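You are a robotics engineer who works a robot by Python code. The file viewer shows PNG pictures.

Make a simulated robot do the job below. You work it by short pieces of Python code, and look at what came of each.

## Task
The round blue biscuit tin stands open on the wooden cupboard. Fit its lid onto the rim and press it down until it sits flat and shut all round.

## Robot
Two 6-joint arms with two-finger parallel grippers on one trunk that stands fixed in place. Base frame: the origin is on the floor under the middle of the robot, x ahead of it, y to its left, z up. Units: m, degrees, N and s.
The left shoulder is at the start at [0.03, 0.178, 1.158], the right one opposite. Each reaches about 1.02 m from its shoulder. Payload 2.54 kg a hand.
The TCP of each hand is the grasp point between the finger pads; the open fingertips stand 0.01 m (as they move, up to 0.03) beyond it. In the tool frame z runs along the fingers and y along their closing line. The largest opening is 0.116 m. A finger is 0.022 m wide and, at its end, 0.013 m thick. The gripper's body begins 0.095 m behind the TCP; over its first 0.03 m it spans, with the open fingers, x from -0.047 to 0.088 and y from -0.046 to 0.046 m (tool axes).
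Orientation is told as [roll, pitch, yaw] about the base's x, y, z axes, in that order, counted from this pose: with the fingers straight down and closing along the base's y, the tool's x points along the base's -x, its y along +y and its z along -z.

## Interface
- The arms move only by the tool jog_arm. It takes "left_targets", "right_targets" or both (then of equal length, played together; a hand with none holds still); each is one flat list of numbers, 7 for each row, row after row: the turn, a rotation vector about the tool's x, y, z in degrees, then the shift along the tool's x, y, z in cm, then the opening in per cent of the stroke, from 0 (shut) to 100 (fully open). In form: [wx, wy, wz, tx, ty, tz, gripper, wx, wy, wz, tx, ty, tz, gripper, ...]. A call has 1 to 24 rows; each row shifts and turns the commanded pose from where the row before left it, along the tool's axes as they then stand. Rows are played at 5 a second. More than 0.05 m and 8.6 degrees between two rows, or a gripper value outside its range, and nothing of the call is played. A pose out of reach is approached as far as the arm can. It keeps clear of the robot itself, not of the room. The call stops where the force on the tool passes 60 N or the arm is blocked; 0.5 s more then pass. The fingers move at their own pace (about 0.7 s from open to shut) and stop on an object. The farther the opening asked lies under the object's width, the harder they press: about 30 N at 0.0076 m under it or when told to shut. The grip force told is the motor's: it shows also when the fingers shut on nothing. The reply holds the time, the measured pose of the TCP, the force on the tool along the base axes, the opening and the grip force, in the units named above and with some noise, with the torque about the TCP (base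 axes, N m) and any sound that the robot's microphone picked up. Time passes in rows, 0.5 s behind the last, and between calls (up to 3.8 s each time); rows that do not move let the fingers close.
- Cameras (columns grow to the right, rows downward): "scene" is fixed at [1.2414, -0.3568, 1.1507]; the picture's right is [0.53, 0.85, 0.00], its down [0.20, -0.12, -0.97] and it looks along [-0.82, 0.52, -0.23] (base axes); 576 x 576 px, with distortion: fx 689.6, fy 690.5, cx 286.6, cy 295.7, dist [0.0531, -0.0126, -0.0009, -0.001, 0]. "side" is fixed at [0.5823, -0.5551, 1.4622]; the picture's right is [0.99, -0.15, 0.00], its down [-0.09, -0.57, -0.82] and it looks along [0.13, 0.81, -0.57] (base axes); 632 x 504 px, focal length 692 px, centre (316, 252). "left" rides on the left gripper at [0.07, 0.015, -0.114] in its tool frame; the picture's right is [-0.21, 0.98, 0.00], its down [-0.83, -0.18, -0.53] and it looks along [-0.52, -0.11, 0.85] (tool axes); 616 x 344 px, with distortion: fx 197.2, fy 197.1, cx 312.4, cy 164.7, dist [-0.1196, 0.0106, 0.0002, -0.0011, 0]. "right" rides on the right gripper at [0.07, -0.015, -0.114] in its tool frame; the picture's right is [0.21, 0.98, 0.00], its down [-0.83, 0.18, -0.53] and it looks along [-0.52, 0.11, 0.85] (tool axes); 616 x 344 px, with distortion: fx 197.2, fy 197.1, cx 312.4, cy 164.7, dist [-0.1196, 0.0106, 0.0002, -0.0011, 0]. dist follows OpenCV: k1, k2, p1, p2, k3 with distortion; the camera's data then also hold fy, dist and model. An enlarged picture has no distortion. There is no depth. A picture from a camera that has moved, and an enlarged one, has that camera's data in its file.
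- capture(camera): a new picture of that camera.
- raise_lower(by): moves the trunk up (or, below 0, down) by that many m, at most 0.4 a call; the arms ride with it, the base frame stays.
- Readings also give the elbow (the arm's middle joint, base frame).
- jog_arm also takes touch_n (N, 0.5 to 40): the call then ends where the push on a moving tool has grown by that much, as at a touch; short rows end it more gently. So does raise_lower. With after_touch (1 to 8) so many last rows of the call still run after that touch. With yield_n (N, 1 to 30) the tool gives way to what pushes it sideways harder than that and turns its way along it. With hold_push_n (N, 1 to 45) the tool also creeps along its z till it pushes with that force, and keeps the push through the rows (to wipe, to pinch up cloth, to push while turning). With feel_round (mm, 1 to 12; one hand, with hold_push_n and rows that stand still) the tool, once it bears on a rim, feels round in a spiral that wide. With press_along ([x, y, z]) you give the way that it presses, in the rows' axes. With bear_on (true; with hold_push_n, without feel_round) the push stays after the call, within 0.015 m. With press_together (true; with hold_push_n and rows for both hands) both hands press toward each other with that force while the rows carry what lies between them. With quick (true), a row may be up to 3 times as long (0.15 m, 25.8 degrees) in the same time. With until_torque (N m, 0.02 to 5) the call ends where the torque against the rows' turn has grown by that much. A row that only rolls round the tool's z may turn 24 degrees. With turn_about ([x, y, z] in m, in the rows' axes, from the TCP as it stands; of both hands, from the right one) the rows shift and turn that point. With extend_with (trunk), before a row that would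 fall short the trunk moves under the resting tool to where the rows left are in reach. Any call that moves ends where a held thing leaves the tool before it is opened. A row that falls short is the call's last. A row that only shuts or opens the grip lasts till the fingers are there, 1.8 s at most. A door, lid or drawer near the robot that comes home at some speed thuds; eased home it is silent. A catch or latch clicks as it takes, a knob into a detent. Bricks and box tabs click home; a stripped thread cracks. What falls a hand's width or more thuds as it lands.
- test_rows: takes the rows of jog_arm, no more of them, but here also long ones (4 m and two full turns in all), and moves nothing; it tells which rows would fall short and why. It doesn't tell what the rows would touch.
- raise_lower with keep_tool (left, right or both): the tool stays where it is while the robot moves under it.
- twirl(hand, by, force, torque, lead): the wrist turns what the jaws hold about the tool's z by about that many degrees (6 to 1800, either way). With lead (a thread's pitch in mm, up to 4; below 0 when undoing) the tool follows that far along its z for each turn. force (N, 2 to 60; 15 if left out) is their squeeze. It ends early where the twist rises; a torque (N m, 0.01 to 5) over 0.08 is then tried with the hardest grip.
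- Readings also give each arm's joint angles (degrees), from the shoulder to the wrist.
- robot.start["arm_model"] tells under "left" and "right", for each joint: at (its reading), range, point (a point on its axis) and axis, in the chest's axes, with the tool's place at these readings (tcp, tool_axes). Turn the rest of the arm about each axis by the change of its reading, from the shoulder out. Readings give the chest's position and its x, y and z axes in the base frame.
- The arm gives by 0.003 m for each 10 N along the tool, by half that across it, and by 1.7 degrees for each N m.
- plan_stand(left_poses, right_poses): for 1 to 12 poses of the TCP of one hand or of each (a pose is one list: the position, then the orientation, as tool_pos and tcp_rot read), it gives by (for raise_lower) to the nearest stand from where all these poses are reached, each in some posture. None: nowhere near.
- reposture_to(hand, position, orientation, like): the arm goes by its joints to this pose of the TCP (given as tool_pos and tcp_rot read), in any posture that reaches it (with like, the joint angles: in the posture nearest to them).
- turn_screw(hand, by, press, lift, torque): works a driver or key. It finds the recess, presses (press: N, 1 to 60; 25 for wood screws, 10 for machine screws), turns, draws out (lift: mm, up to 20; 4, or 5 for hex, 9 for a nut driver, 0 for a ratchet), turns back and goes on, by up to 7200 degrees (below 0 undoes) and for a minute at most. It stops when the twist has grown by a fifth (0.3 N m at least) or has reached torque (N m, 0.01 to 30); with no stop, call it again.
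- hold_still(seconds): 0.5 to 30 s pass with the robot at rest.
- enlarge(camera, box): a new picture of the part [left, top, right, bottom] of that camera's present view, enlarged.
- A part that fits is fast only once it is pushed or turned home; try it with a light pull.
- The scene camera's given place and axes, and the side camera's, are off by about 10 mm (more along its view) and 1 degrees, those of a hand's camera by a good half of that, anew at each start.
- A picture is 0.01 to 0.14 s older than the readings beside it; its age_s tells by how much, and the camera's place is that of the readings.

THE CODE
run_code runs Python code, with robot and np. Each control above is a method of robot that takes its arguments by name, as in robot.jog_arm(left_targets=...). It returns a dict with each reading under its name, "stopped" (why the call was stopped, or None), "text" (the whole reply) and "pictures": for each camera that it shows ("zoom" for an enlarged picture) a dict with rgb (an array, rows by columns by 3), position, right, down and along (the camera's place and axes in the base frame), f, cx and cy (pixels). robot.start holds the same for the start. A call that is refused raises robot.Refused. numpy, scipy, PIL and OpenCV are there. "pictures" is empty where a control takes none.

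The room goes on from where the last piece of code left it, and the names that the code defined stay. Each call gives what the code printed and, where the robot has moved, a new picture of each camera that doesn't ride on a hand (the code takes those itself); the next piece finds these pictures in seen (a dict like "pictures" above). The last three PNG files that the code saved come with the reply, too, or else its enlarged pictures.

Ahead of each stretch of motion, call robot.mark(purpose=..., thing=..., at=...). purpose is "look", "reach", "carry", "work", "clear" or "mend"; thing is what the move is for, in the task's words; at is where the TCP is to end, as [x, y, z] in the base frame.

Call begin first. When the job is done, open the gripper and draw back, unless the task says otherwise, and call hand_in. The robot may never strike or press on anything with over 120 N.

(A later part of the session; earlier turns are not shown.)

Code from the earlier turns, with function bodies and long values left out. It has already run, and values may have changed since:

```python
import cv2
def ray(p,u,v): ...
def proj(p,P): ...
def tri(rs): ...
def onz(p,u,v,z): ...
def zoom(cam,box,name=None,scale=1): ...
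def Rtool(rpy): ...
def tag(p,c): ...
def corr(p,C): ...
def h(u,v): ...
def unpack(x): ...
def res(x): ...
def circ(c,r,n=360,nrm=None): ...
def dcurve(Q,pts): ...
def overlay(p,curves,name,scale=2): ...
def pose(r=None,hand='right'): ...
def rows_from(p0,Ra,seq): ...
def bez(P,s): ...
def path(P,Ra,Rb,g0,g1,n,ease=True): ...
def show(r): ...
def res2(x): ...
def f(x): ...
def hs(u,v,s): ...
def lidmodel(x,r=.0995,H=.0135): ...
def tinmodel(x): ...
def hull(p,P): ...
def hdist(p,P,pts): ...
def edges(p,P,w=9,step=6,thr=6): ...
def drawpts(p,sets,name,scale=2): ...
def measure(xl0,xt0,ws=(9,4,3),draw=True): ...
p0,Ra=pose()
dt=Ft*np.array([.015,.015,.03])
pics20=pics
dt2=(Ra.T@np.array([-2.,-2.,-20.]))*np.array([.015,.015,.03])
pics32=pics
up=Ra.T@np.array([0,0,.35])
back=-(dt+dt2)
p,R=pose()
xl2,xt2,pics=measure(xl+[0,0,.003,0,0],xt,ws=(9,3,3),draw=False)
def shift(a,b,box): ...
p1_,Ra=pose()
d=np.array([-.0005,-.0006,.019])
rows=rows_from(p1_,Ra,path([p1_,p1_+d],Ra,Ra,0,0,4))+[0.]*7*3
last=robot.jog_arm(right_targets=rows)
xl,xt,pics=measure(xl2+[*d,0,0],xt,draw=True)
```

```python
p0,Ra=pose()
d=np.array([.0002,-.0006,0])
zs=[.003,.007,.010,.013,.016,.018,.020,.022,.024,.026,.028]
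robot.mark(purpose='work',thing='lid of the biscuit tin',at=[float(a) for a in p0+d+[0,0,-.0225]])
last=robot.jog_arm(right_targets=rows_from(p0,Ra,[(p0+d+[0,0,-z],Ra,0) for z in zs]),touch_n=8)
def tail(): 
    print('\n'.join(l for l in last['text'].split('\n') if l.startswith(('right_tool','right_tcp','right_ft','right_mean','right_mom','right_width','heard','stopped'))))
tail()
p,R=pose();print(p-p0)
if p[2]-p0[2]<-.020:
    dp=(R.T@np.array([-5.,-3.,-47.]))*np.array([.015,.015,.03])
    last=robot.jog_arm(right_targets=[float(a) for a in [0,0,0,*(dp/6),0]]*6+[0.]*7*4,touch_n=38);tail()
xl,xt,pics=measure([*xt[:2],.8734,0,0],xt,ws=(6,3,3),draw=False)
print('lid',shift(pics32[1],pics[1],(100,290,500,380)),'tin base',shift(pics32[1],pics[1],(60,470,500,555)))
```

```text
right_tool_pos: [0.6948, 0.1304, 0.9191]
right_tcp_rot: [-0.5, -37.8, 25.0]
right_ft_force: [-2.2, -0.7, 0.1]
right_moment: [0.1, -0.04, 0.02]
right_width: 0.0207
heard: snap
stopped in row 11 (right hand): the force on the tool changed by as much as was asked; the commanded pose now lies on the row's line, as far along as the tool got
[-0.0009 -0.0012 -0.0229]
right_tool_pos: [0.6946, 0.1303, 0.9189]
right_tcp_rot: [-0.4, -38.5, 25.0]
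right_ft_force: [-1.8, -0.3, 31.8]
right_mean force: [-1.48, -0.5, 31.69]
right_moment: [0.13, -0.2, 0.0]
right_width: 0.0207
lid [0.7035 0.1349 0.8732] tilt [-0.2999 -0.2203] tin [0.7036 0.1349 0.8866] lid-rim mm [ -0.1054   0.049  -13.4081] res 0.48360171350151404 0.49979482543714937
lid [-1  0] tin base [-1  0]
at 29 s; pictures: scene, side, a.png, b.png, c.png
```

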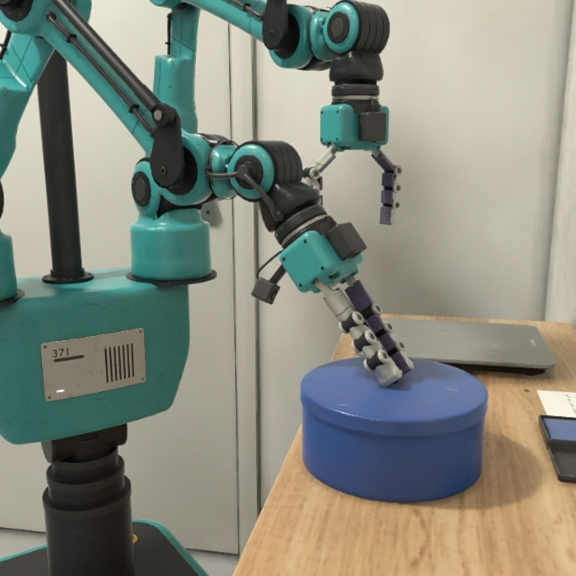

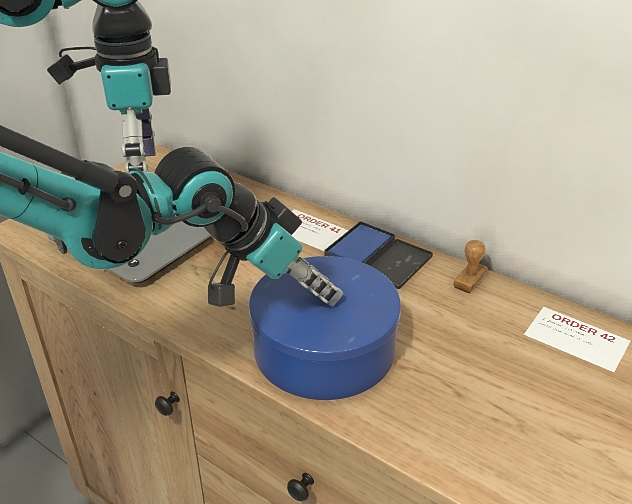

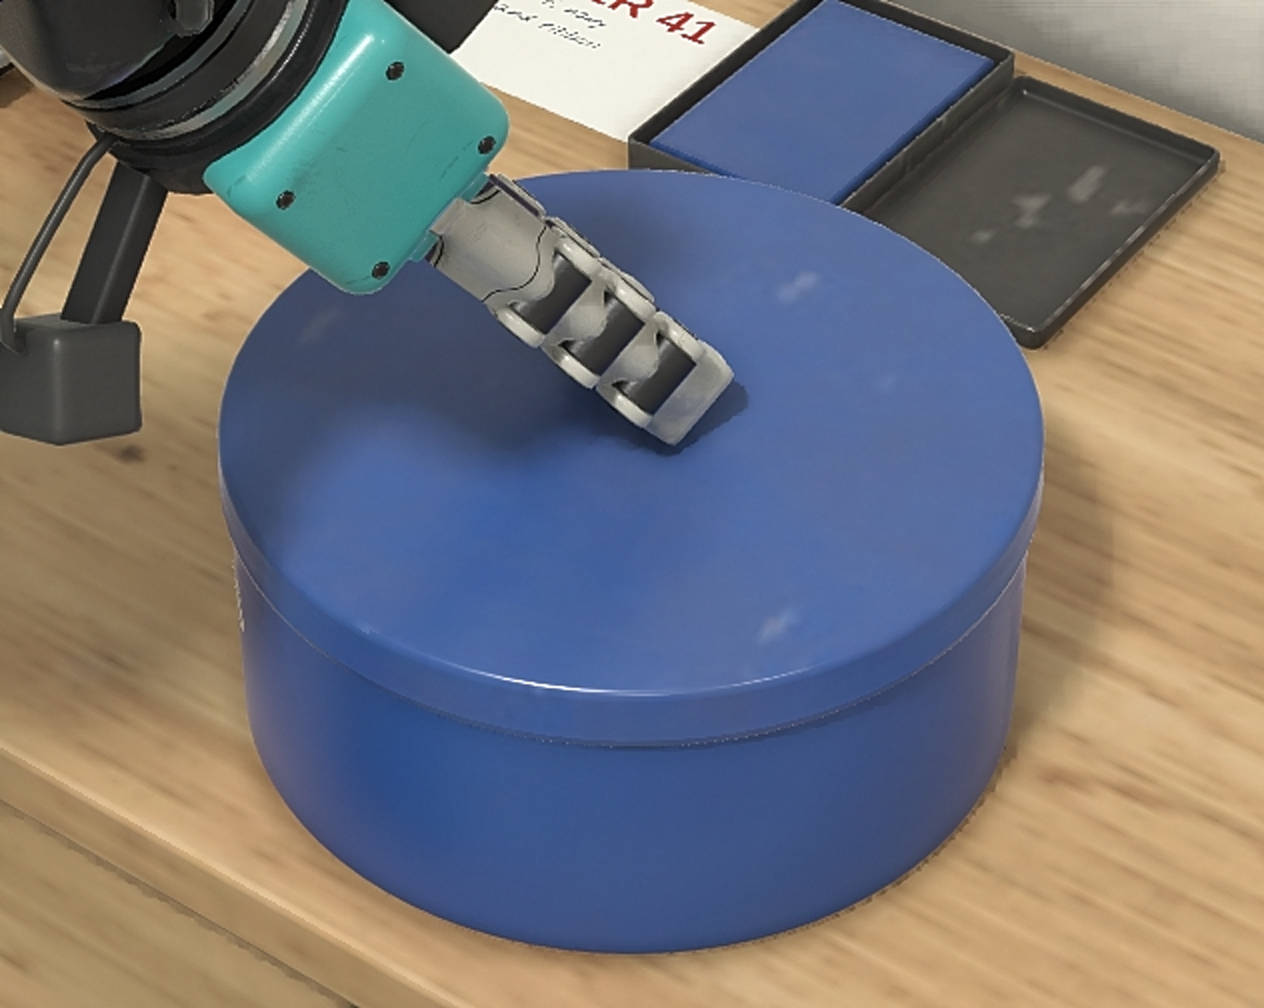

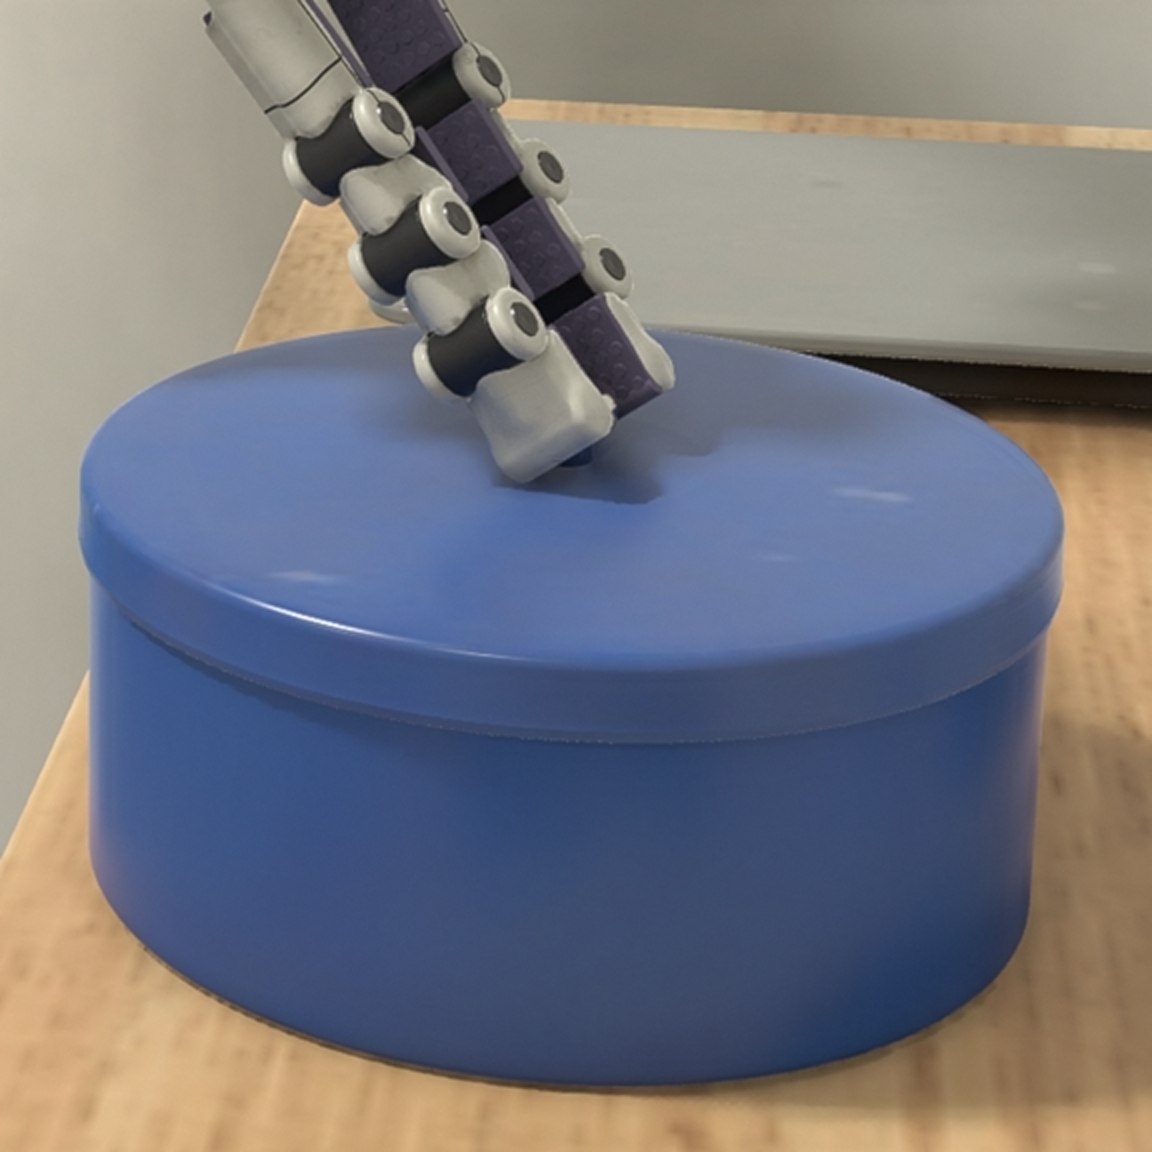

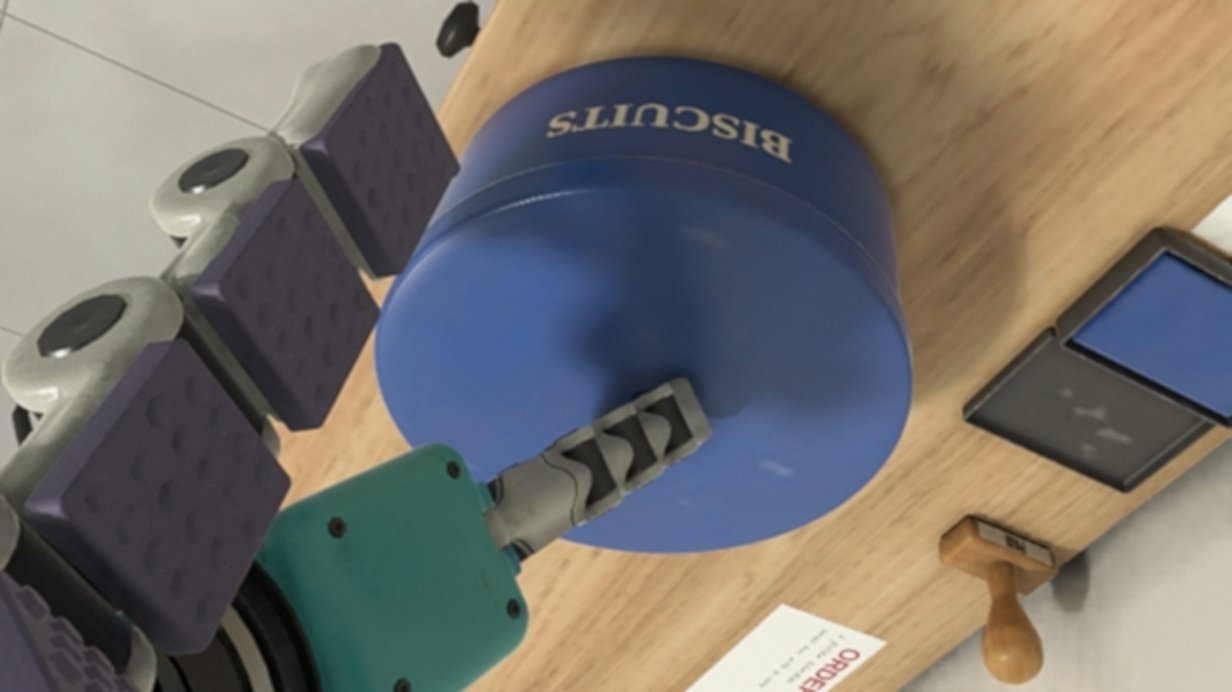

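```python
picsS=pics
robot.mark(purpose='work',thing='lid of the biscuit tin',at=[float(a) for a in pose()[0]])
last=robot.jog_arm(right_targets=[float(a) for a in [0,0,0,*(-.85*dp/5),0]]*5+[0.]*7*4);tail()
```

```text
right_tool_pos: [0.6948, 0.1303, 0.919]
right_tcp_rot: [-0.3, -38.0, 25.0]
right_ft_force: [-2.7, 2.3, 4.2]
right_mean force: [-3.04, 1.25, 4.67]
right_moment: [0.07, -0.05, 0.03]
right_width: 0.0207
at 31 s; pictures: scene, side
```

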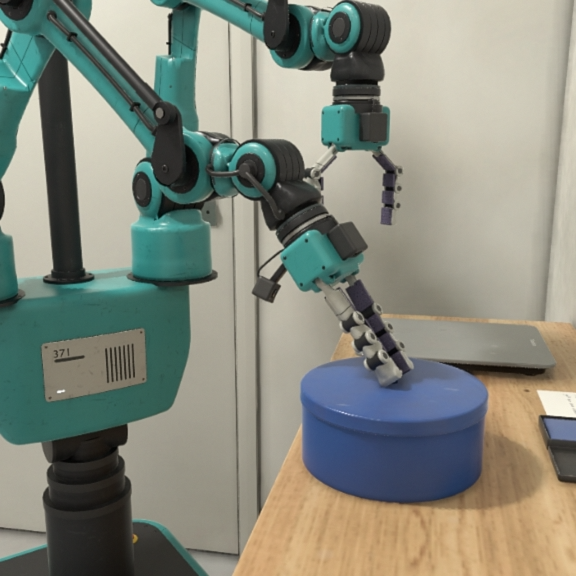

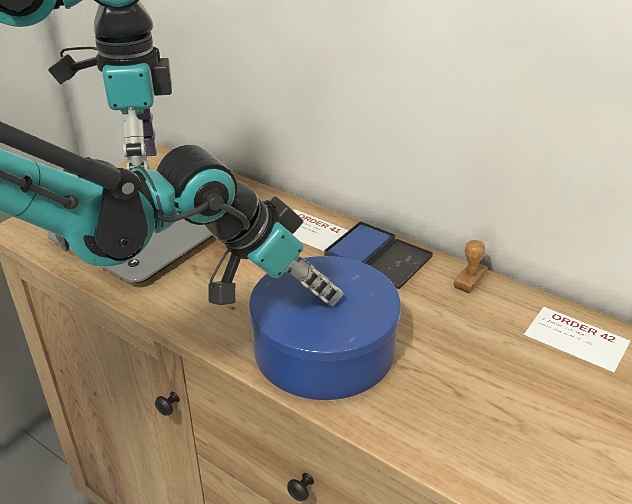

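```python
for it in range(4):
    F=np.array(last['right_mean force']);R=pose()[1]
    if F[2]<-1.55 or 'heard' in last['text']: break
    dd=(R.T@(F-[0,0,-2.1]))*np.array([.015,.015,.03])
    print('step mm',dd*10)
    last=robot.jog_arm(right_targets=[float(a) for a in [0,0,0,*(dd/2),0]]*2+[0.]*7*4);tail()
xl,xt,pics=measure(xl,xt,ws=(6,3,3),draw=False)
print('lid',shift(picsS[1],pics[1],(100,290,500,380)),'tin base',shift(picsS[1],pics[1],(60,470,500,555)))
```

```text
step mm [-0.362   0.3574 -2.0155]
right_tool_pos: [0.695, 0.1299, 0.9191]
right_tcp_rot: [-0.3, -37.7, 25.0]
right_ft_force: [-0.7, 2.7, -1.1]
right_mean force: [-0.11, 1.58, -0.55]
right_moment: [0.05, 0.07, -0.01]
right_width: 0.0207
step mm [-0.2096  0.2211 -0.266 ]
right_tool_pos: [0.695, 0.1299, 0.9191]
right_tcp_rot: [-0.5, -37.8, 25.1]
right_ft_force: [1.4, -2.2, -0.4]
right_mean force: [1.2, -1.01, -0.57]
right_moment: [0.02, 0.01, -0.02]
right_width: 0.0207
step mm [-0.2187 -0.2146 -0.2379]
right_tool_pos: [0.6956, 0.1297, 0.9199]
right_tcp_rot: [-0.5, -37.8, 25.1]
right_ft_force: [-0.2, 0.1, -0.4]
right_mean force: [-0.23, -0.13, 0.02]
right_moment: [0.05, 0.02, -0.01]
right_width: 0.0207
heard: pop
lid [0.7038 0.1343 0.8746] tilt [-0.3922 -0.1873] tin [0.7036 0.1344 0.8866] lid-rim mm [  0.1839  -0.1364 -12.0316] res 0.48402877094912355 0.5039457418928066
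lid [-1 -3] tin base [-1  0]
at 34 s; pictures: scene, side, a.png, b.png, c.png
```

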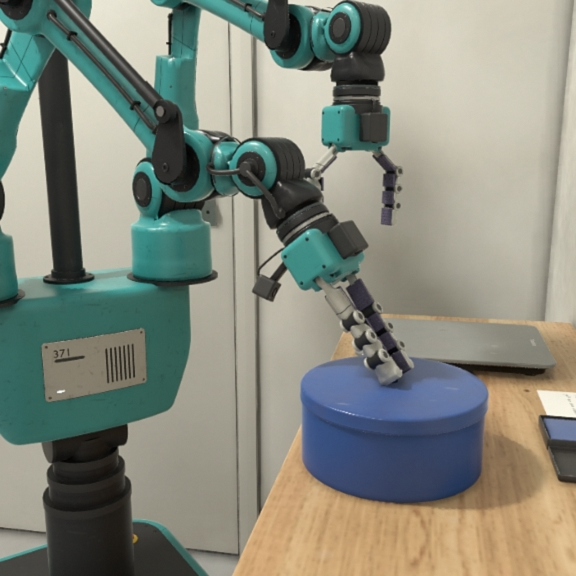

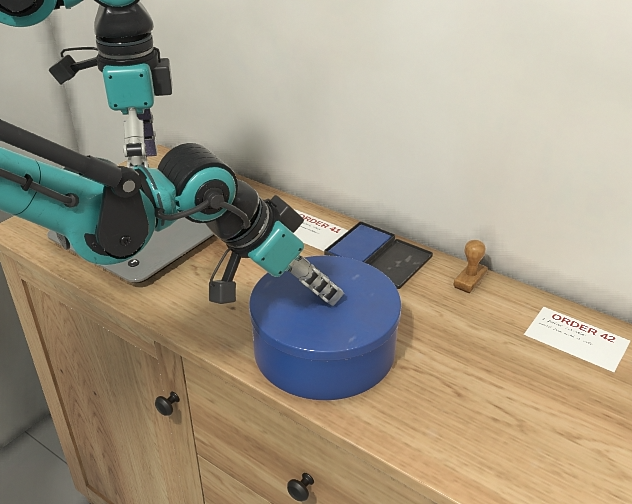

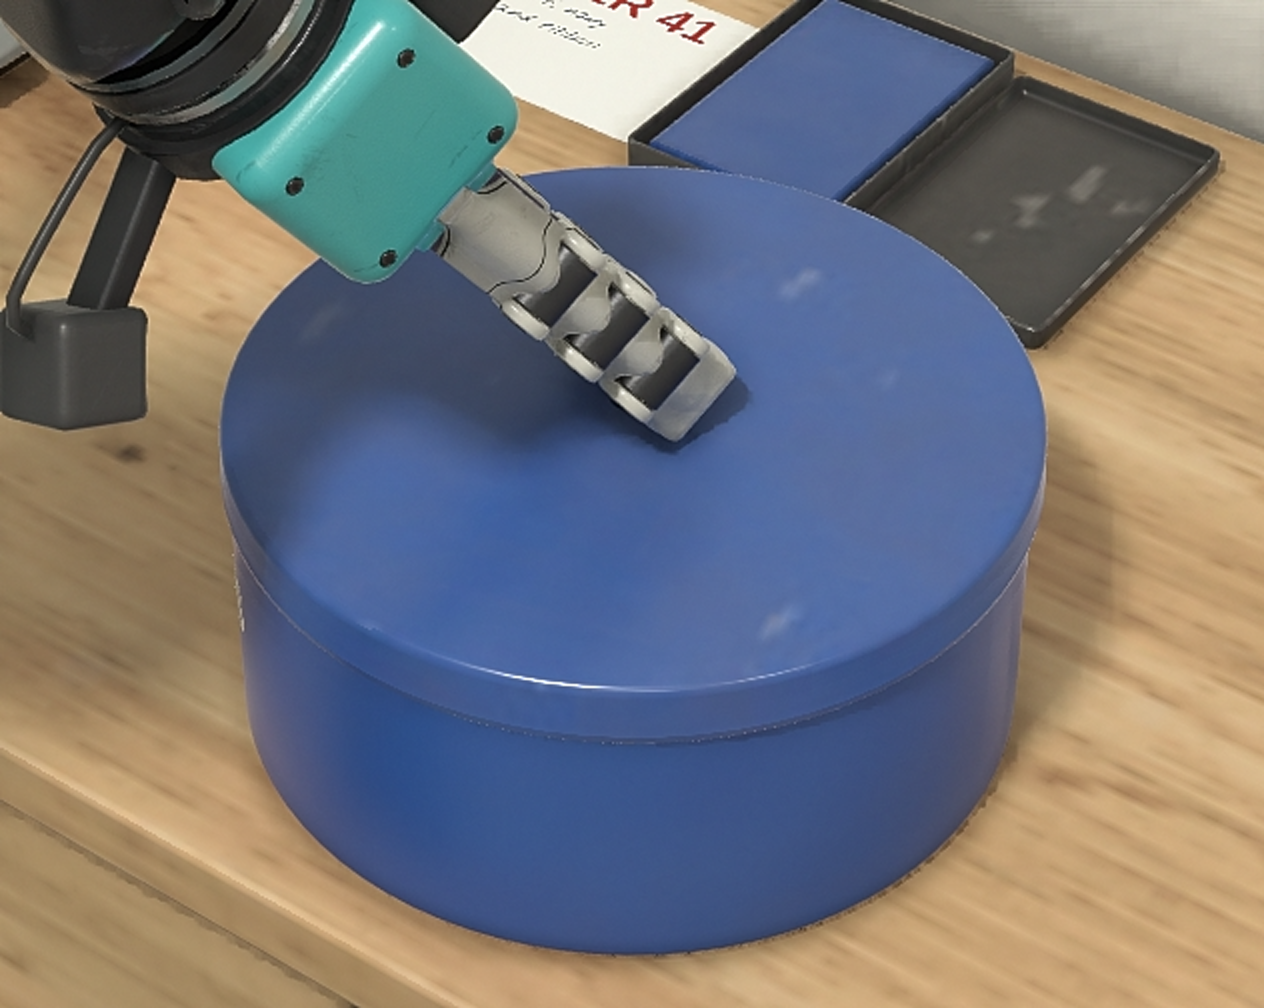

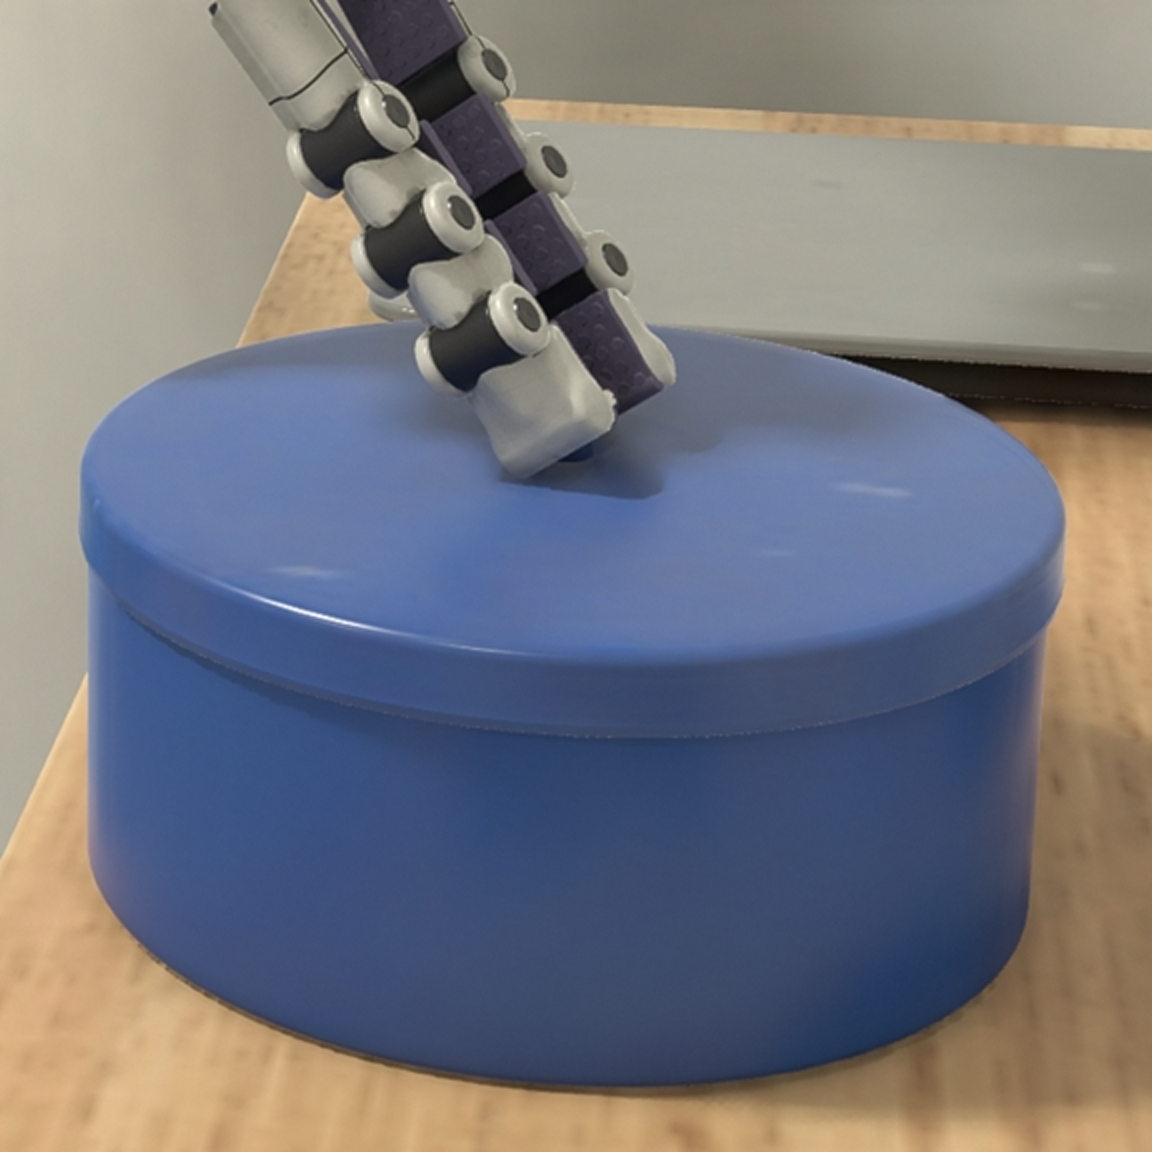

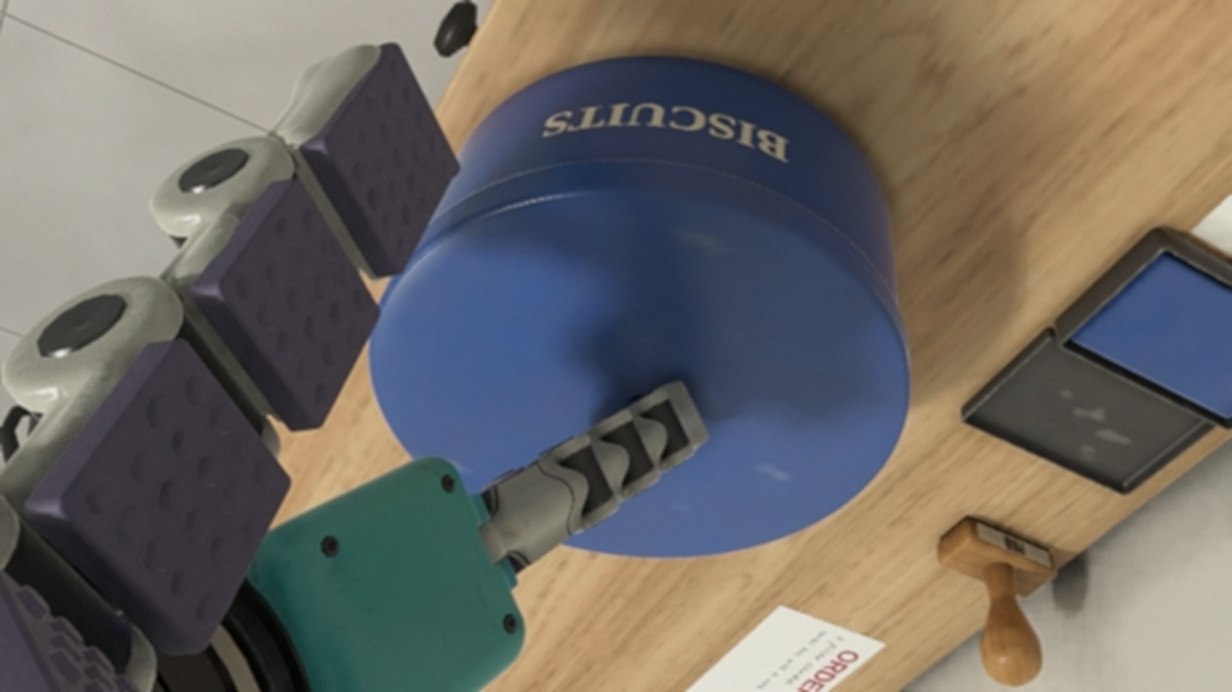

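```python
p1_,Ra=pose()
d=np.array([0,0,.019])
robot.mark(purpose='mend',thing='lid of the biscuit tin',at=[float(a) for a in p1_+d])
last=robot.jog_arm(right_targets=rows_from(p1_,Ra,path([p1_,p1_+d],Ra,Ra,0,0,4)));tail()
xl,xt,pics=measure(np.r_[xl[:3]+d,0,0],xt,draw=True)
off=xt[:2]-xl[:2]
if np.linalg.norm(off)<.002 and np.degrees(np.abs(xl[3:5]).max())<1:
    p0,Ra=pose();d=np.r_[off*.9,0];gap=xl[2]-.8733
    zs=list(np.linspace(0,gap-.005,6)[1:])+[gap-.005+.002*i for i in range(1,7)]
    robot.mark(purpose='work',thing='lid of the biscuit tin',at=[float(a) for a in p0+d+[0,0,-gap]])
    last=robot.jog_arm(right_targets=rows_from(p0,Ra,[(p0+d+[0,0,-z],Ra,0) for z in zs]),touch_n=8);tail()
    p,R=pose();print(p-p0,gap)
    if p[2]<.9205:
        dp=(R.T@np.array([-5.,-3.,-56.]))*np.array([.015,.015,.03])
        last=robot.jog_arm(right_targets=[float(a) for a in [0,0,0,*(dp/6),0]]*6+[0.]*7*3,touch_n=40);tail()
    xl,xt,pics=measure([*xt[:2],.8734,0,0],xt,ws=(6,3,3),draw=False)
    print('lid',shift(picsS[1],pics[1],(100,290,500,380)),'tin base',shift(picsS[1],pics[1],(60,470,500,555)))
```

```text
right_tool_pos: [0.6934, 0.1304, 0.9384]
right_tcp_rot: [-0.6, -37.8, 25.1]
right_ft_force: [-0.6, -0.5, -0.5]
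right_moment: [0.01, 0.03, -0.01]
right_width: 0.0207
lid [0.703  0.1342 0.8918] tilt [-0.0493  0.062 ] tin [0.7036 0.1344 0.8866] lid-rim mm [-0.6455 -0.2295  5.2143] res 0.2850327266115755 0.5002387753552284
right_tool_pos: [0.6947, 0.1299, 0.9178]
right_tcp_rot: [-0.5, -37.8, 25.1]
right_ft_force: [-1.6, 0.5, -0.3]
right_moment: [0.02, 0.04, 0.0]
right_width: 0.0207
heard: snap
stopped in row 11 (right hand): the force on the tool changed by as much as was asked; the commanded pose now lies on the row's line, as far along as the tool got
[ 0.0013 -0.0005 -0.0206] 0.018532002849154794
right_tool_pos: [0.6944, 0.1298, 0.9174]
right_tcp_rot: [-0.4, -38.9, 25.0]
right_ft_force: [-0.6, -0.9, 36.9]
right_mean force: [-0.53, -1.11, 37.05]
right_moment: [0.16, -0.26, 0.01]
right_width: 0.0207
lid [0.704  0.1342 0.8735] tilt [-0.3274 -0.3911] tin [0.7041 0.1345 0.8866] lid-rim mm [ -0.0536  -0.3116 -13.0829] res 0.5188426456678172 0.5005742009377059
lid [1 1] tin base [0 1]
at 40 s; pictures: scene, side, a.png, b.png, c.png
```

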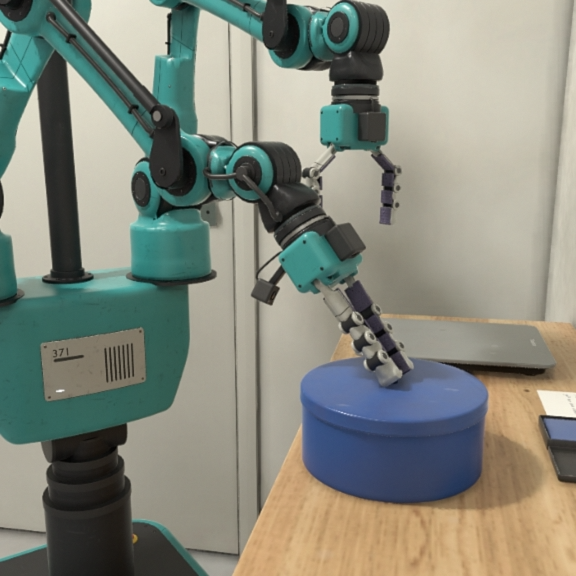

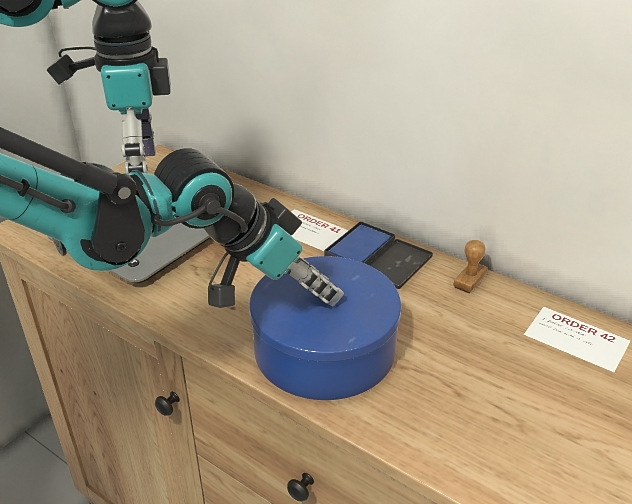

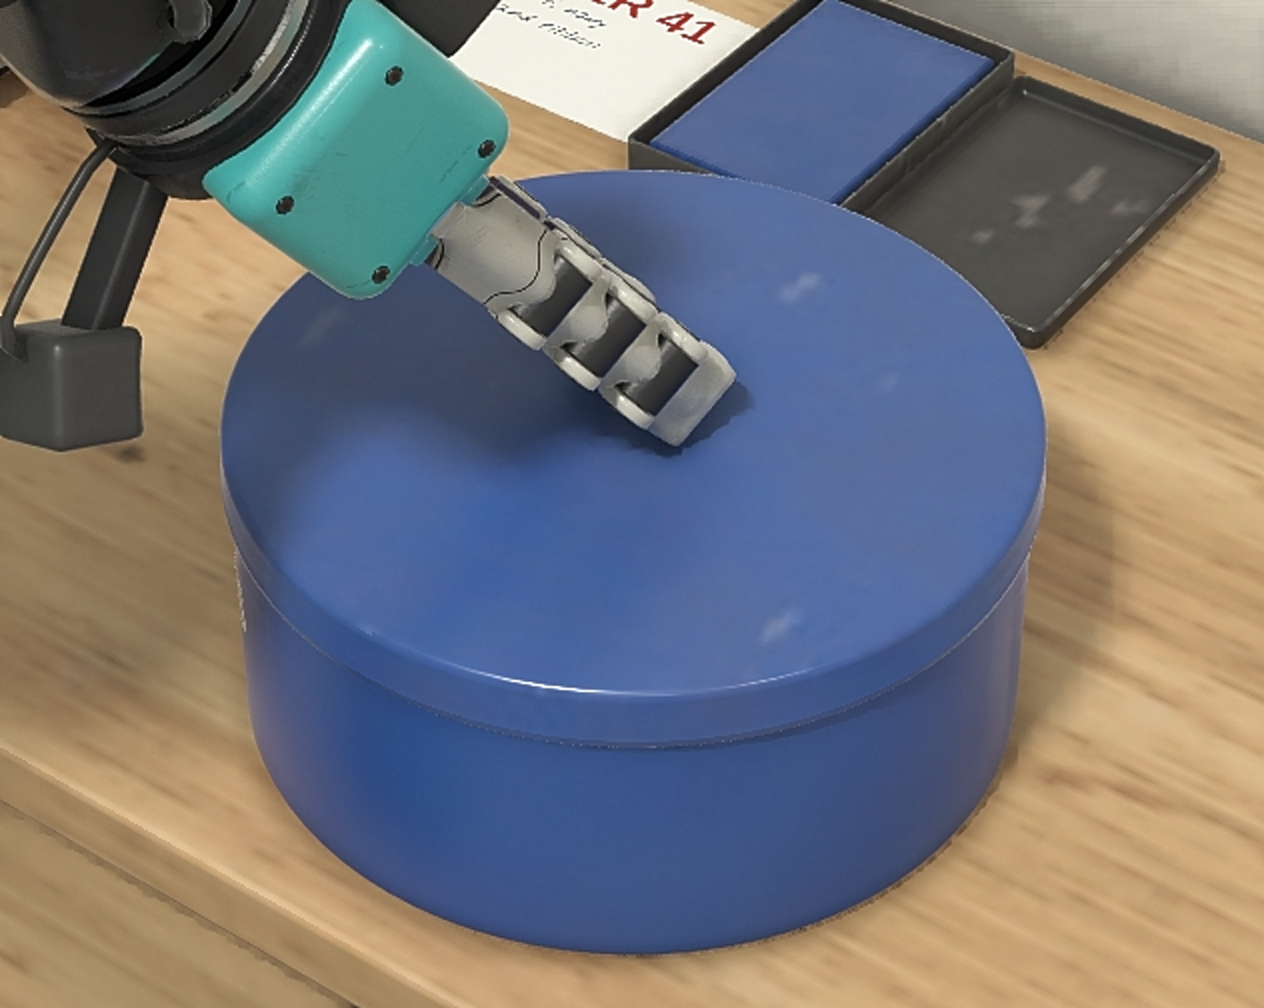

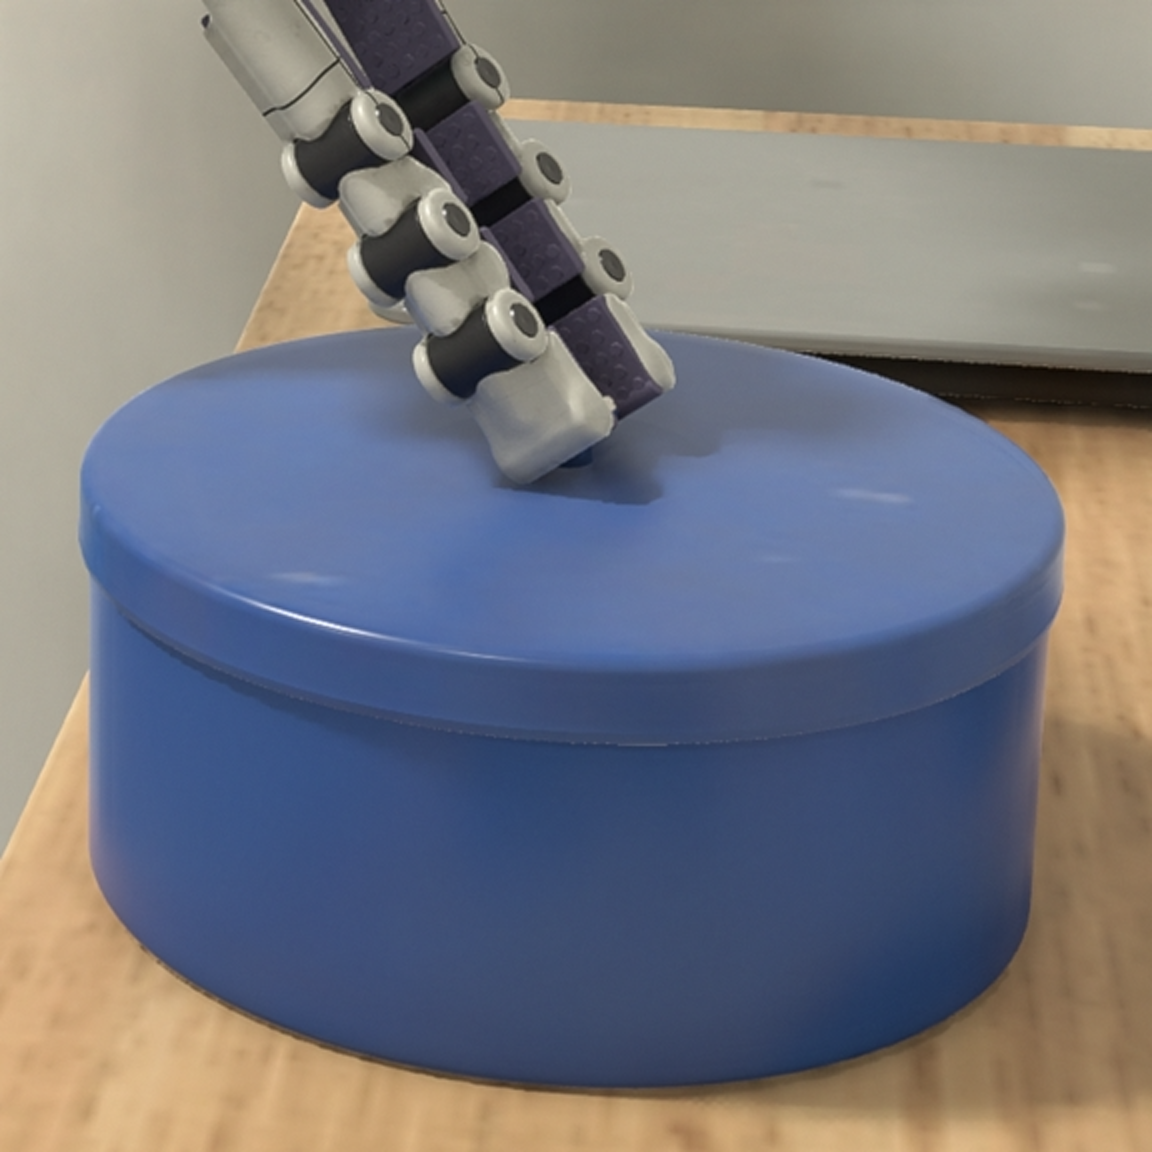

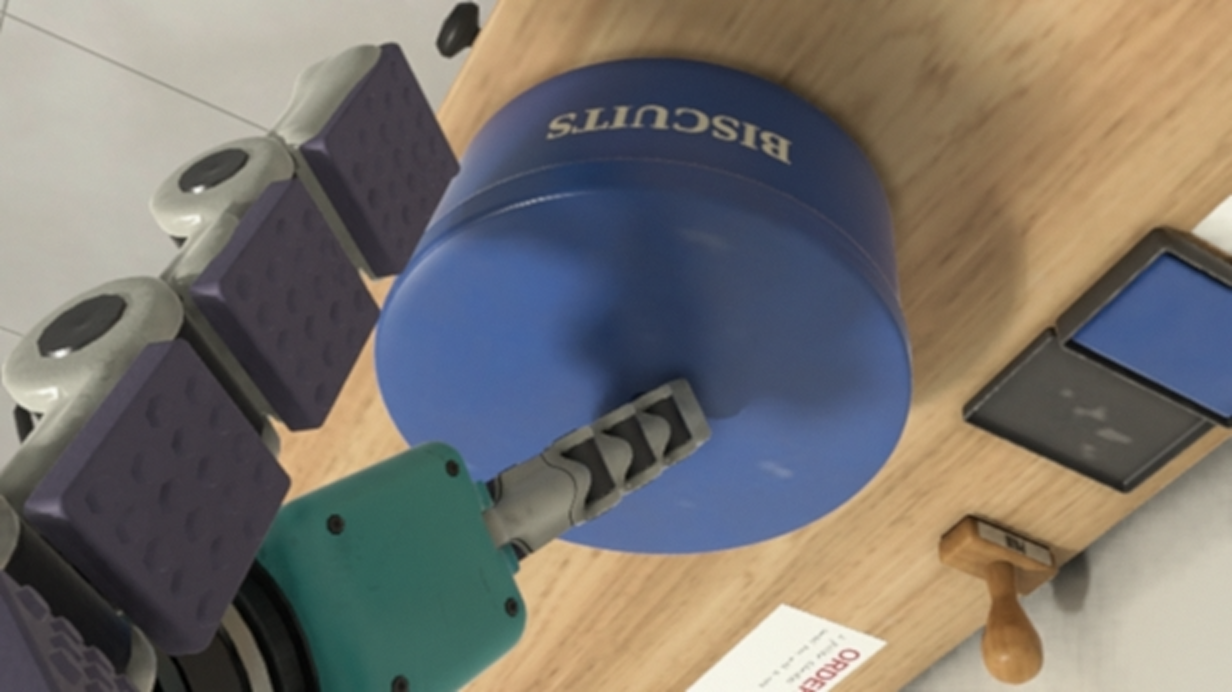

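```python
picsF=pics
p0,Ra=pose();end=p0+np.array([-.08,-.06,.11])
robot.mark(purpose='clear',thing='lid of the biscuit tin',at=[float(a) for a in end])
rows=[]
for fr in (.3,.28,.2,.1): rows+=[float(a) for a in [0,0,0,*(-fr*dp),0]]
rows+=[0.]*7+[0,0,0,0,0,0,42]
last=robot.jog_arm(right_targets=rows);tail()
if 'pop' not in last['text'] and last['right_width']>.04:
    p0,Ra=pose()
    last=robot.jog_arm(right_targets=rows_from(p0,Ra,path([p0,p0+[-.015,-.007,.06],end],Ra,Ra,42,100,8)));tail()
xl,xt,pics=measure(xl,xt,ws=(6,3,3),draw=False)
print('lid',shift(picsF[1],pics[1],(100,290,500,380)),'tin base',shift(picsF[1],pics[1],(60,470,500,555)))
```

```text
right_tool_pos: [0.6963, 0.1299, 0.9195]
right_tcp_rot: [-0.5, -38.0, 24.9]
right_ft_force: [1.3, -0.6, 1.9]
right_mean force: [-1.23, -1.0, 1.99]
right_moment: [0.0, -0.01, -0.04]
right_width: 0.0486
right_tool_pos: [0.613, 0.0705, 1.0259]
right_tcp_rot: [-0.4, -37.7, 25.1]
right_ft_force: [-0.3, -0.1, -0.1]
right_moment: [0.03, 0.0, 0.0]
right_width: 0.1157
lid [0.7042 0.1343 0.8735] tilt [-0.4023 -0.148 ] tin [0.7043 0.1347 0.8866] lid-rim mm [ -0.1275  -0.3462 -13.1314] res 0.4923028578463402 0.5006916365461223
lid [1 0] tin base [0 0]
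at 44 s; pictures: scene, side, a.png, b.png, c.png
```

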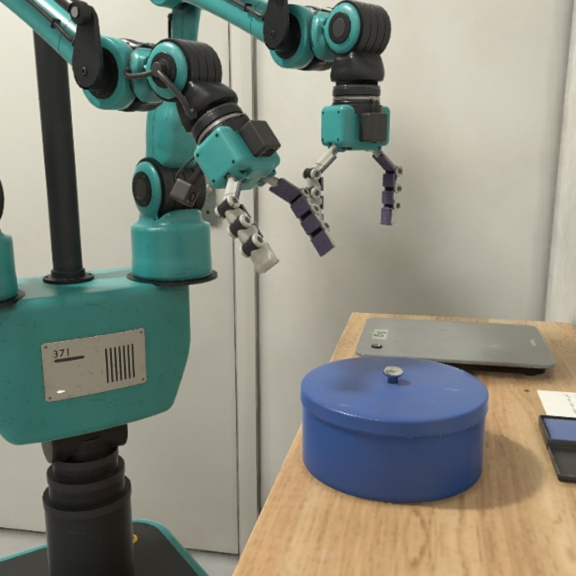

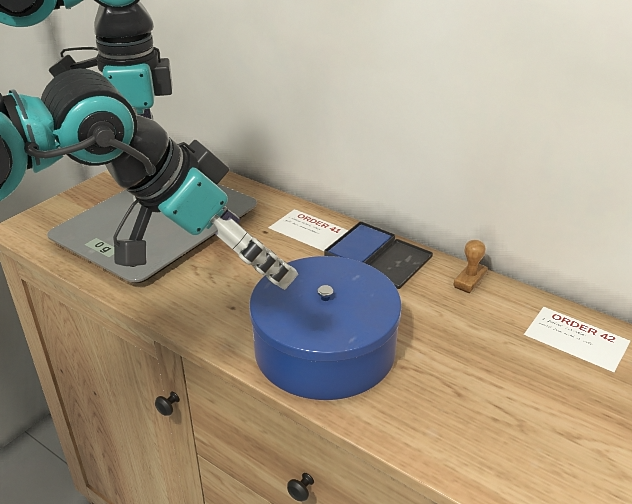

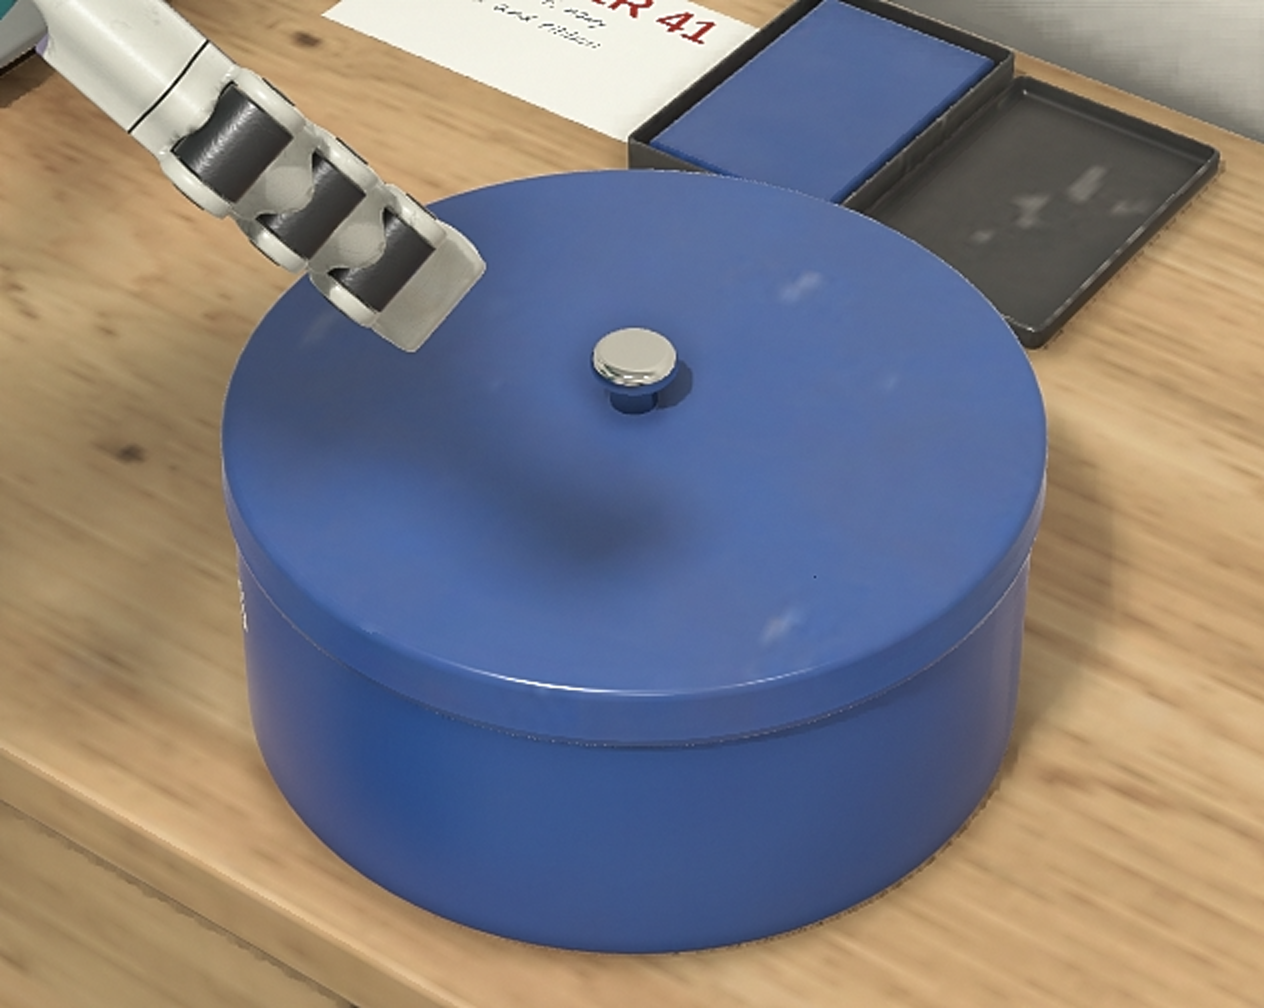

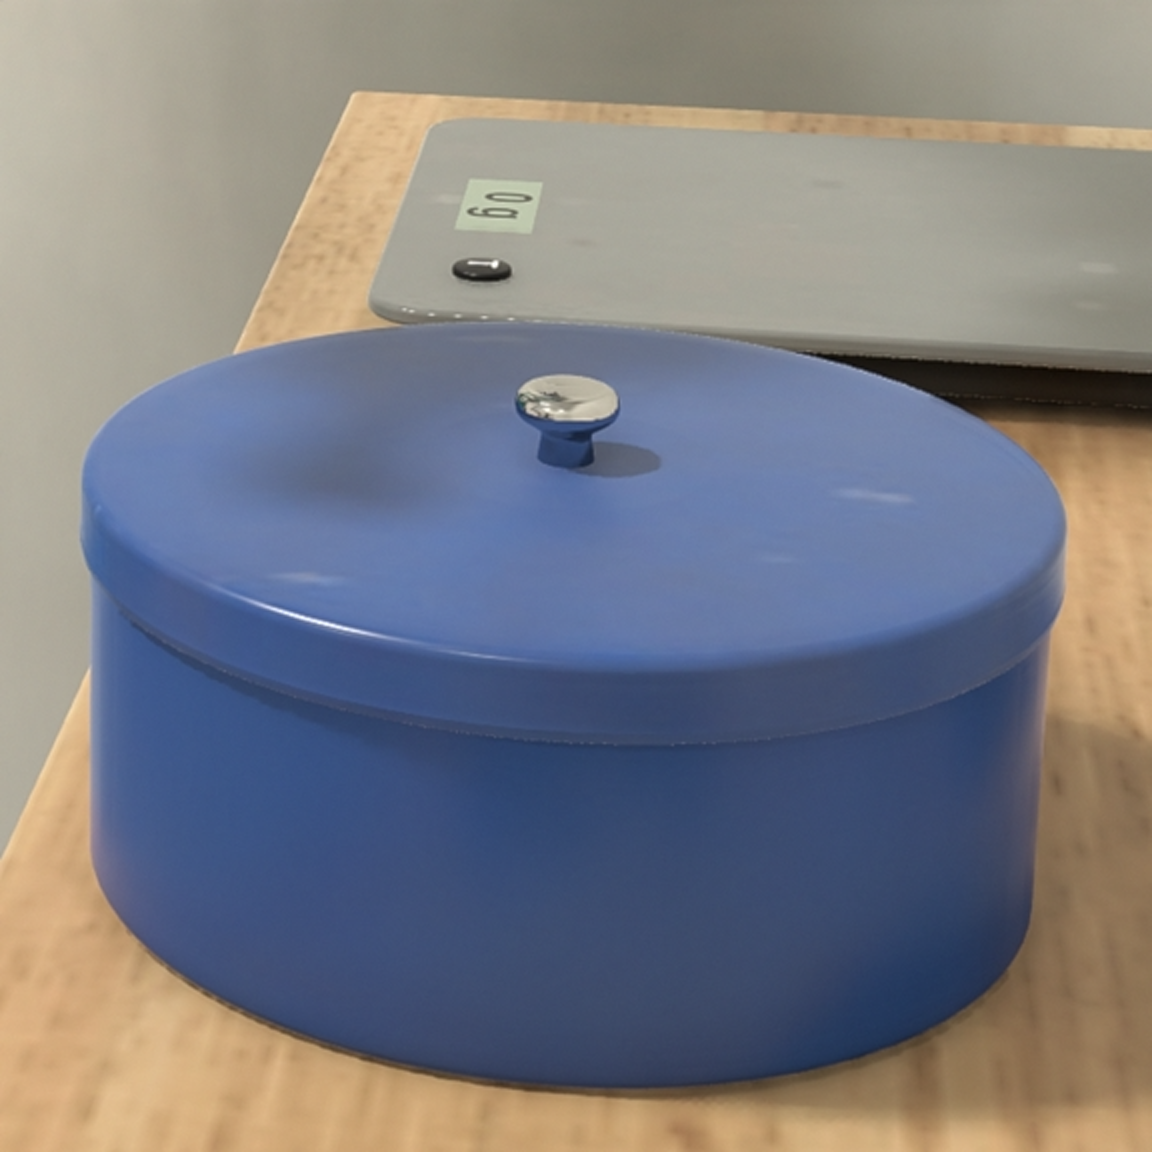

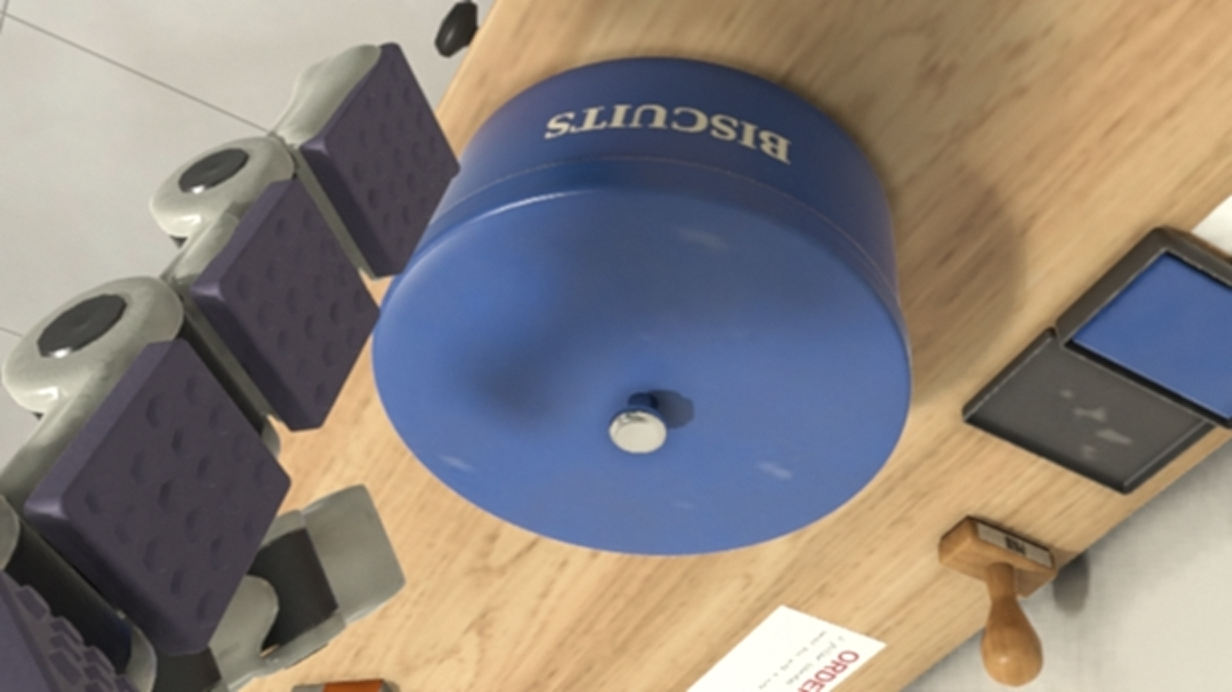

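Request:
hand_in()

```text
Handed in.
```

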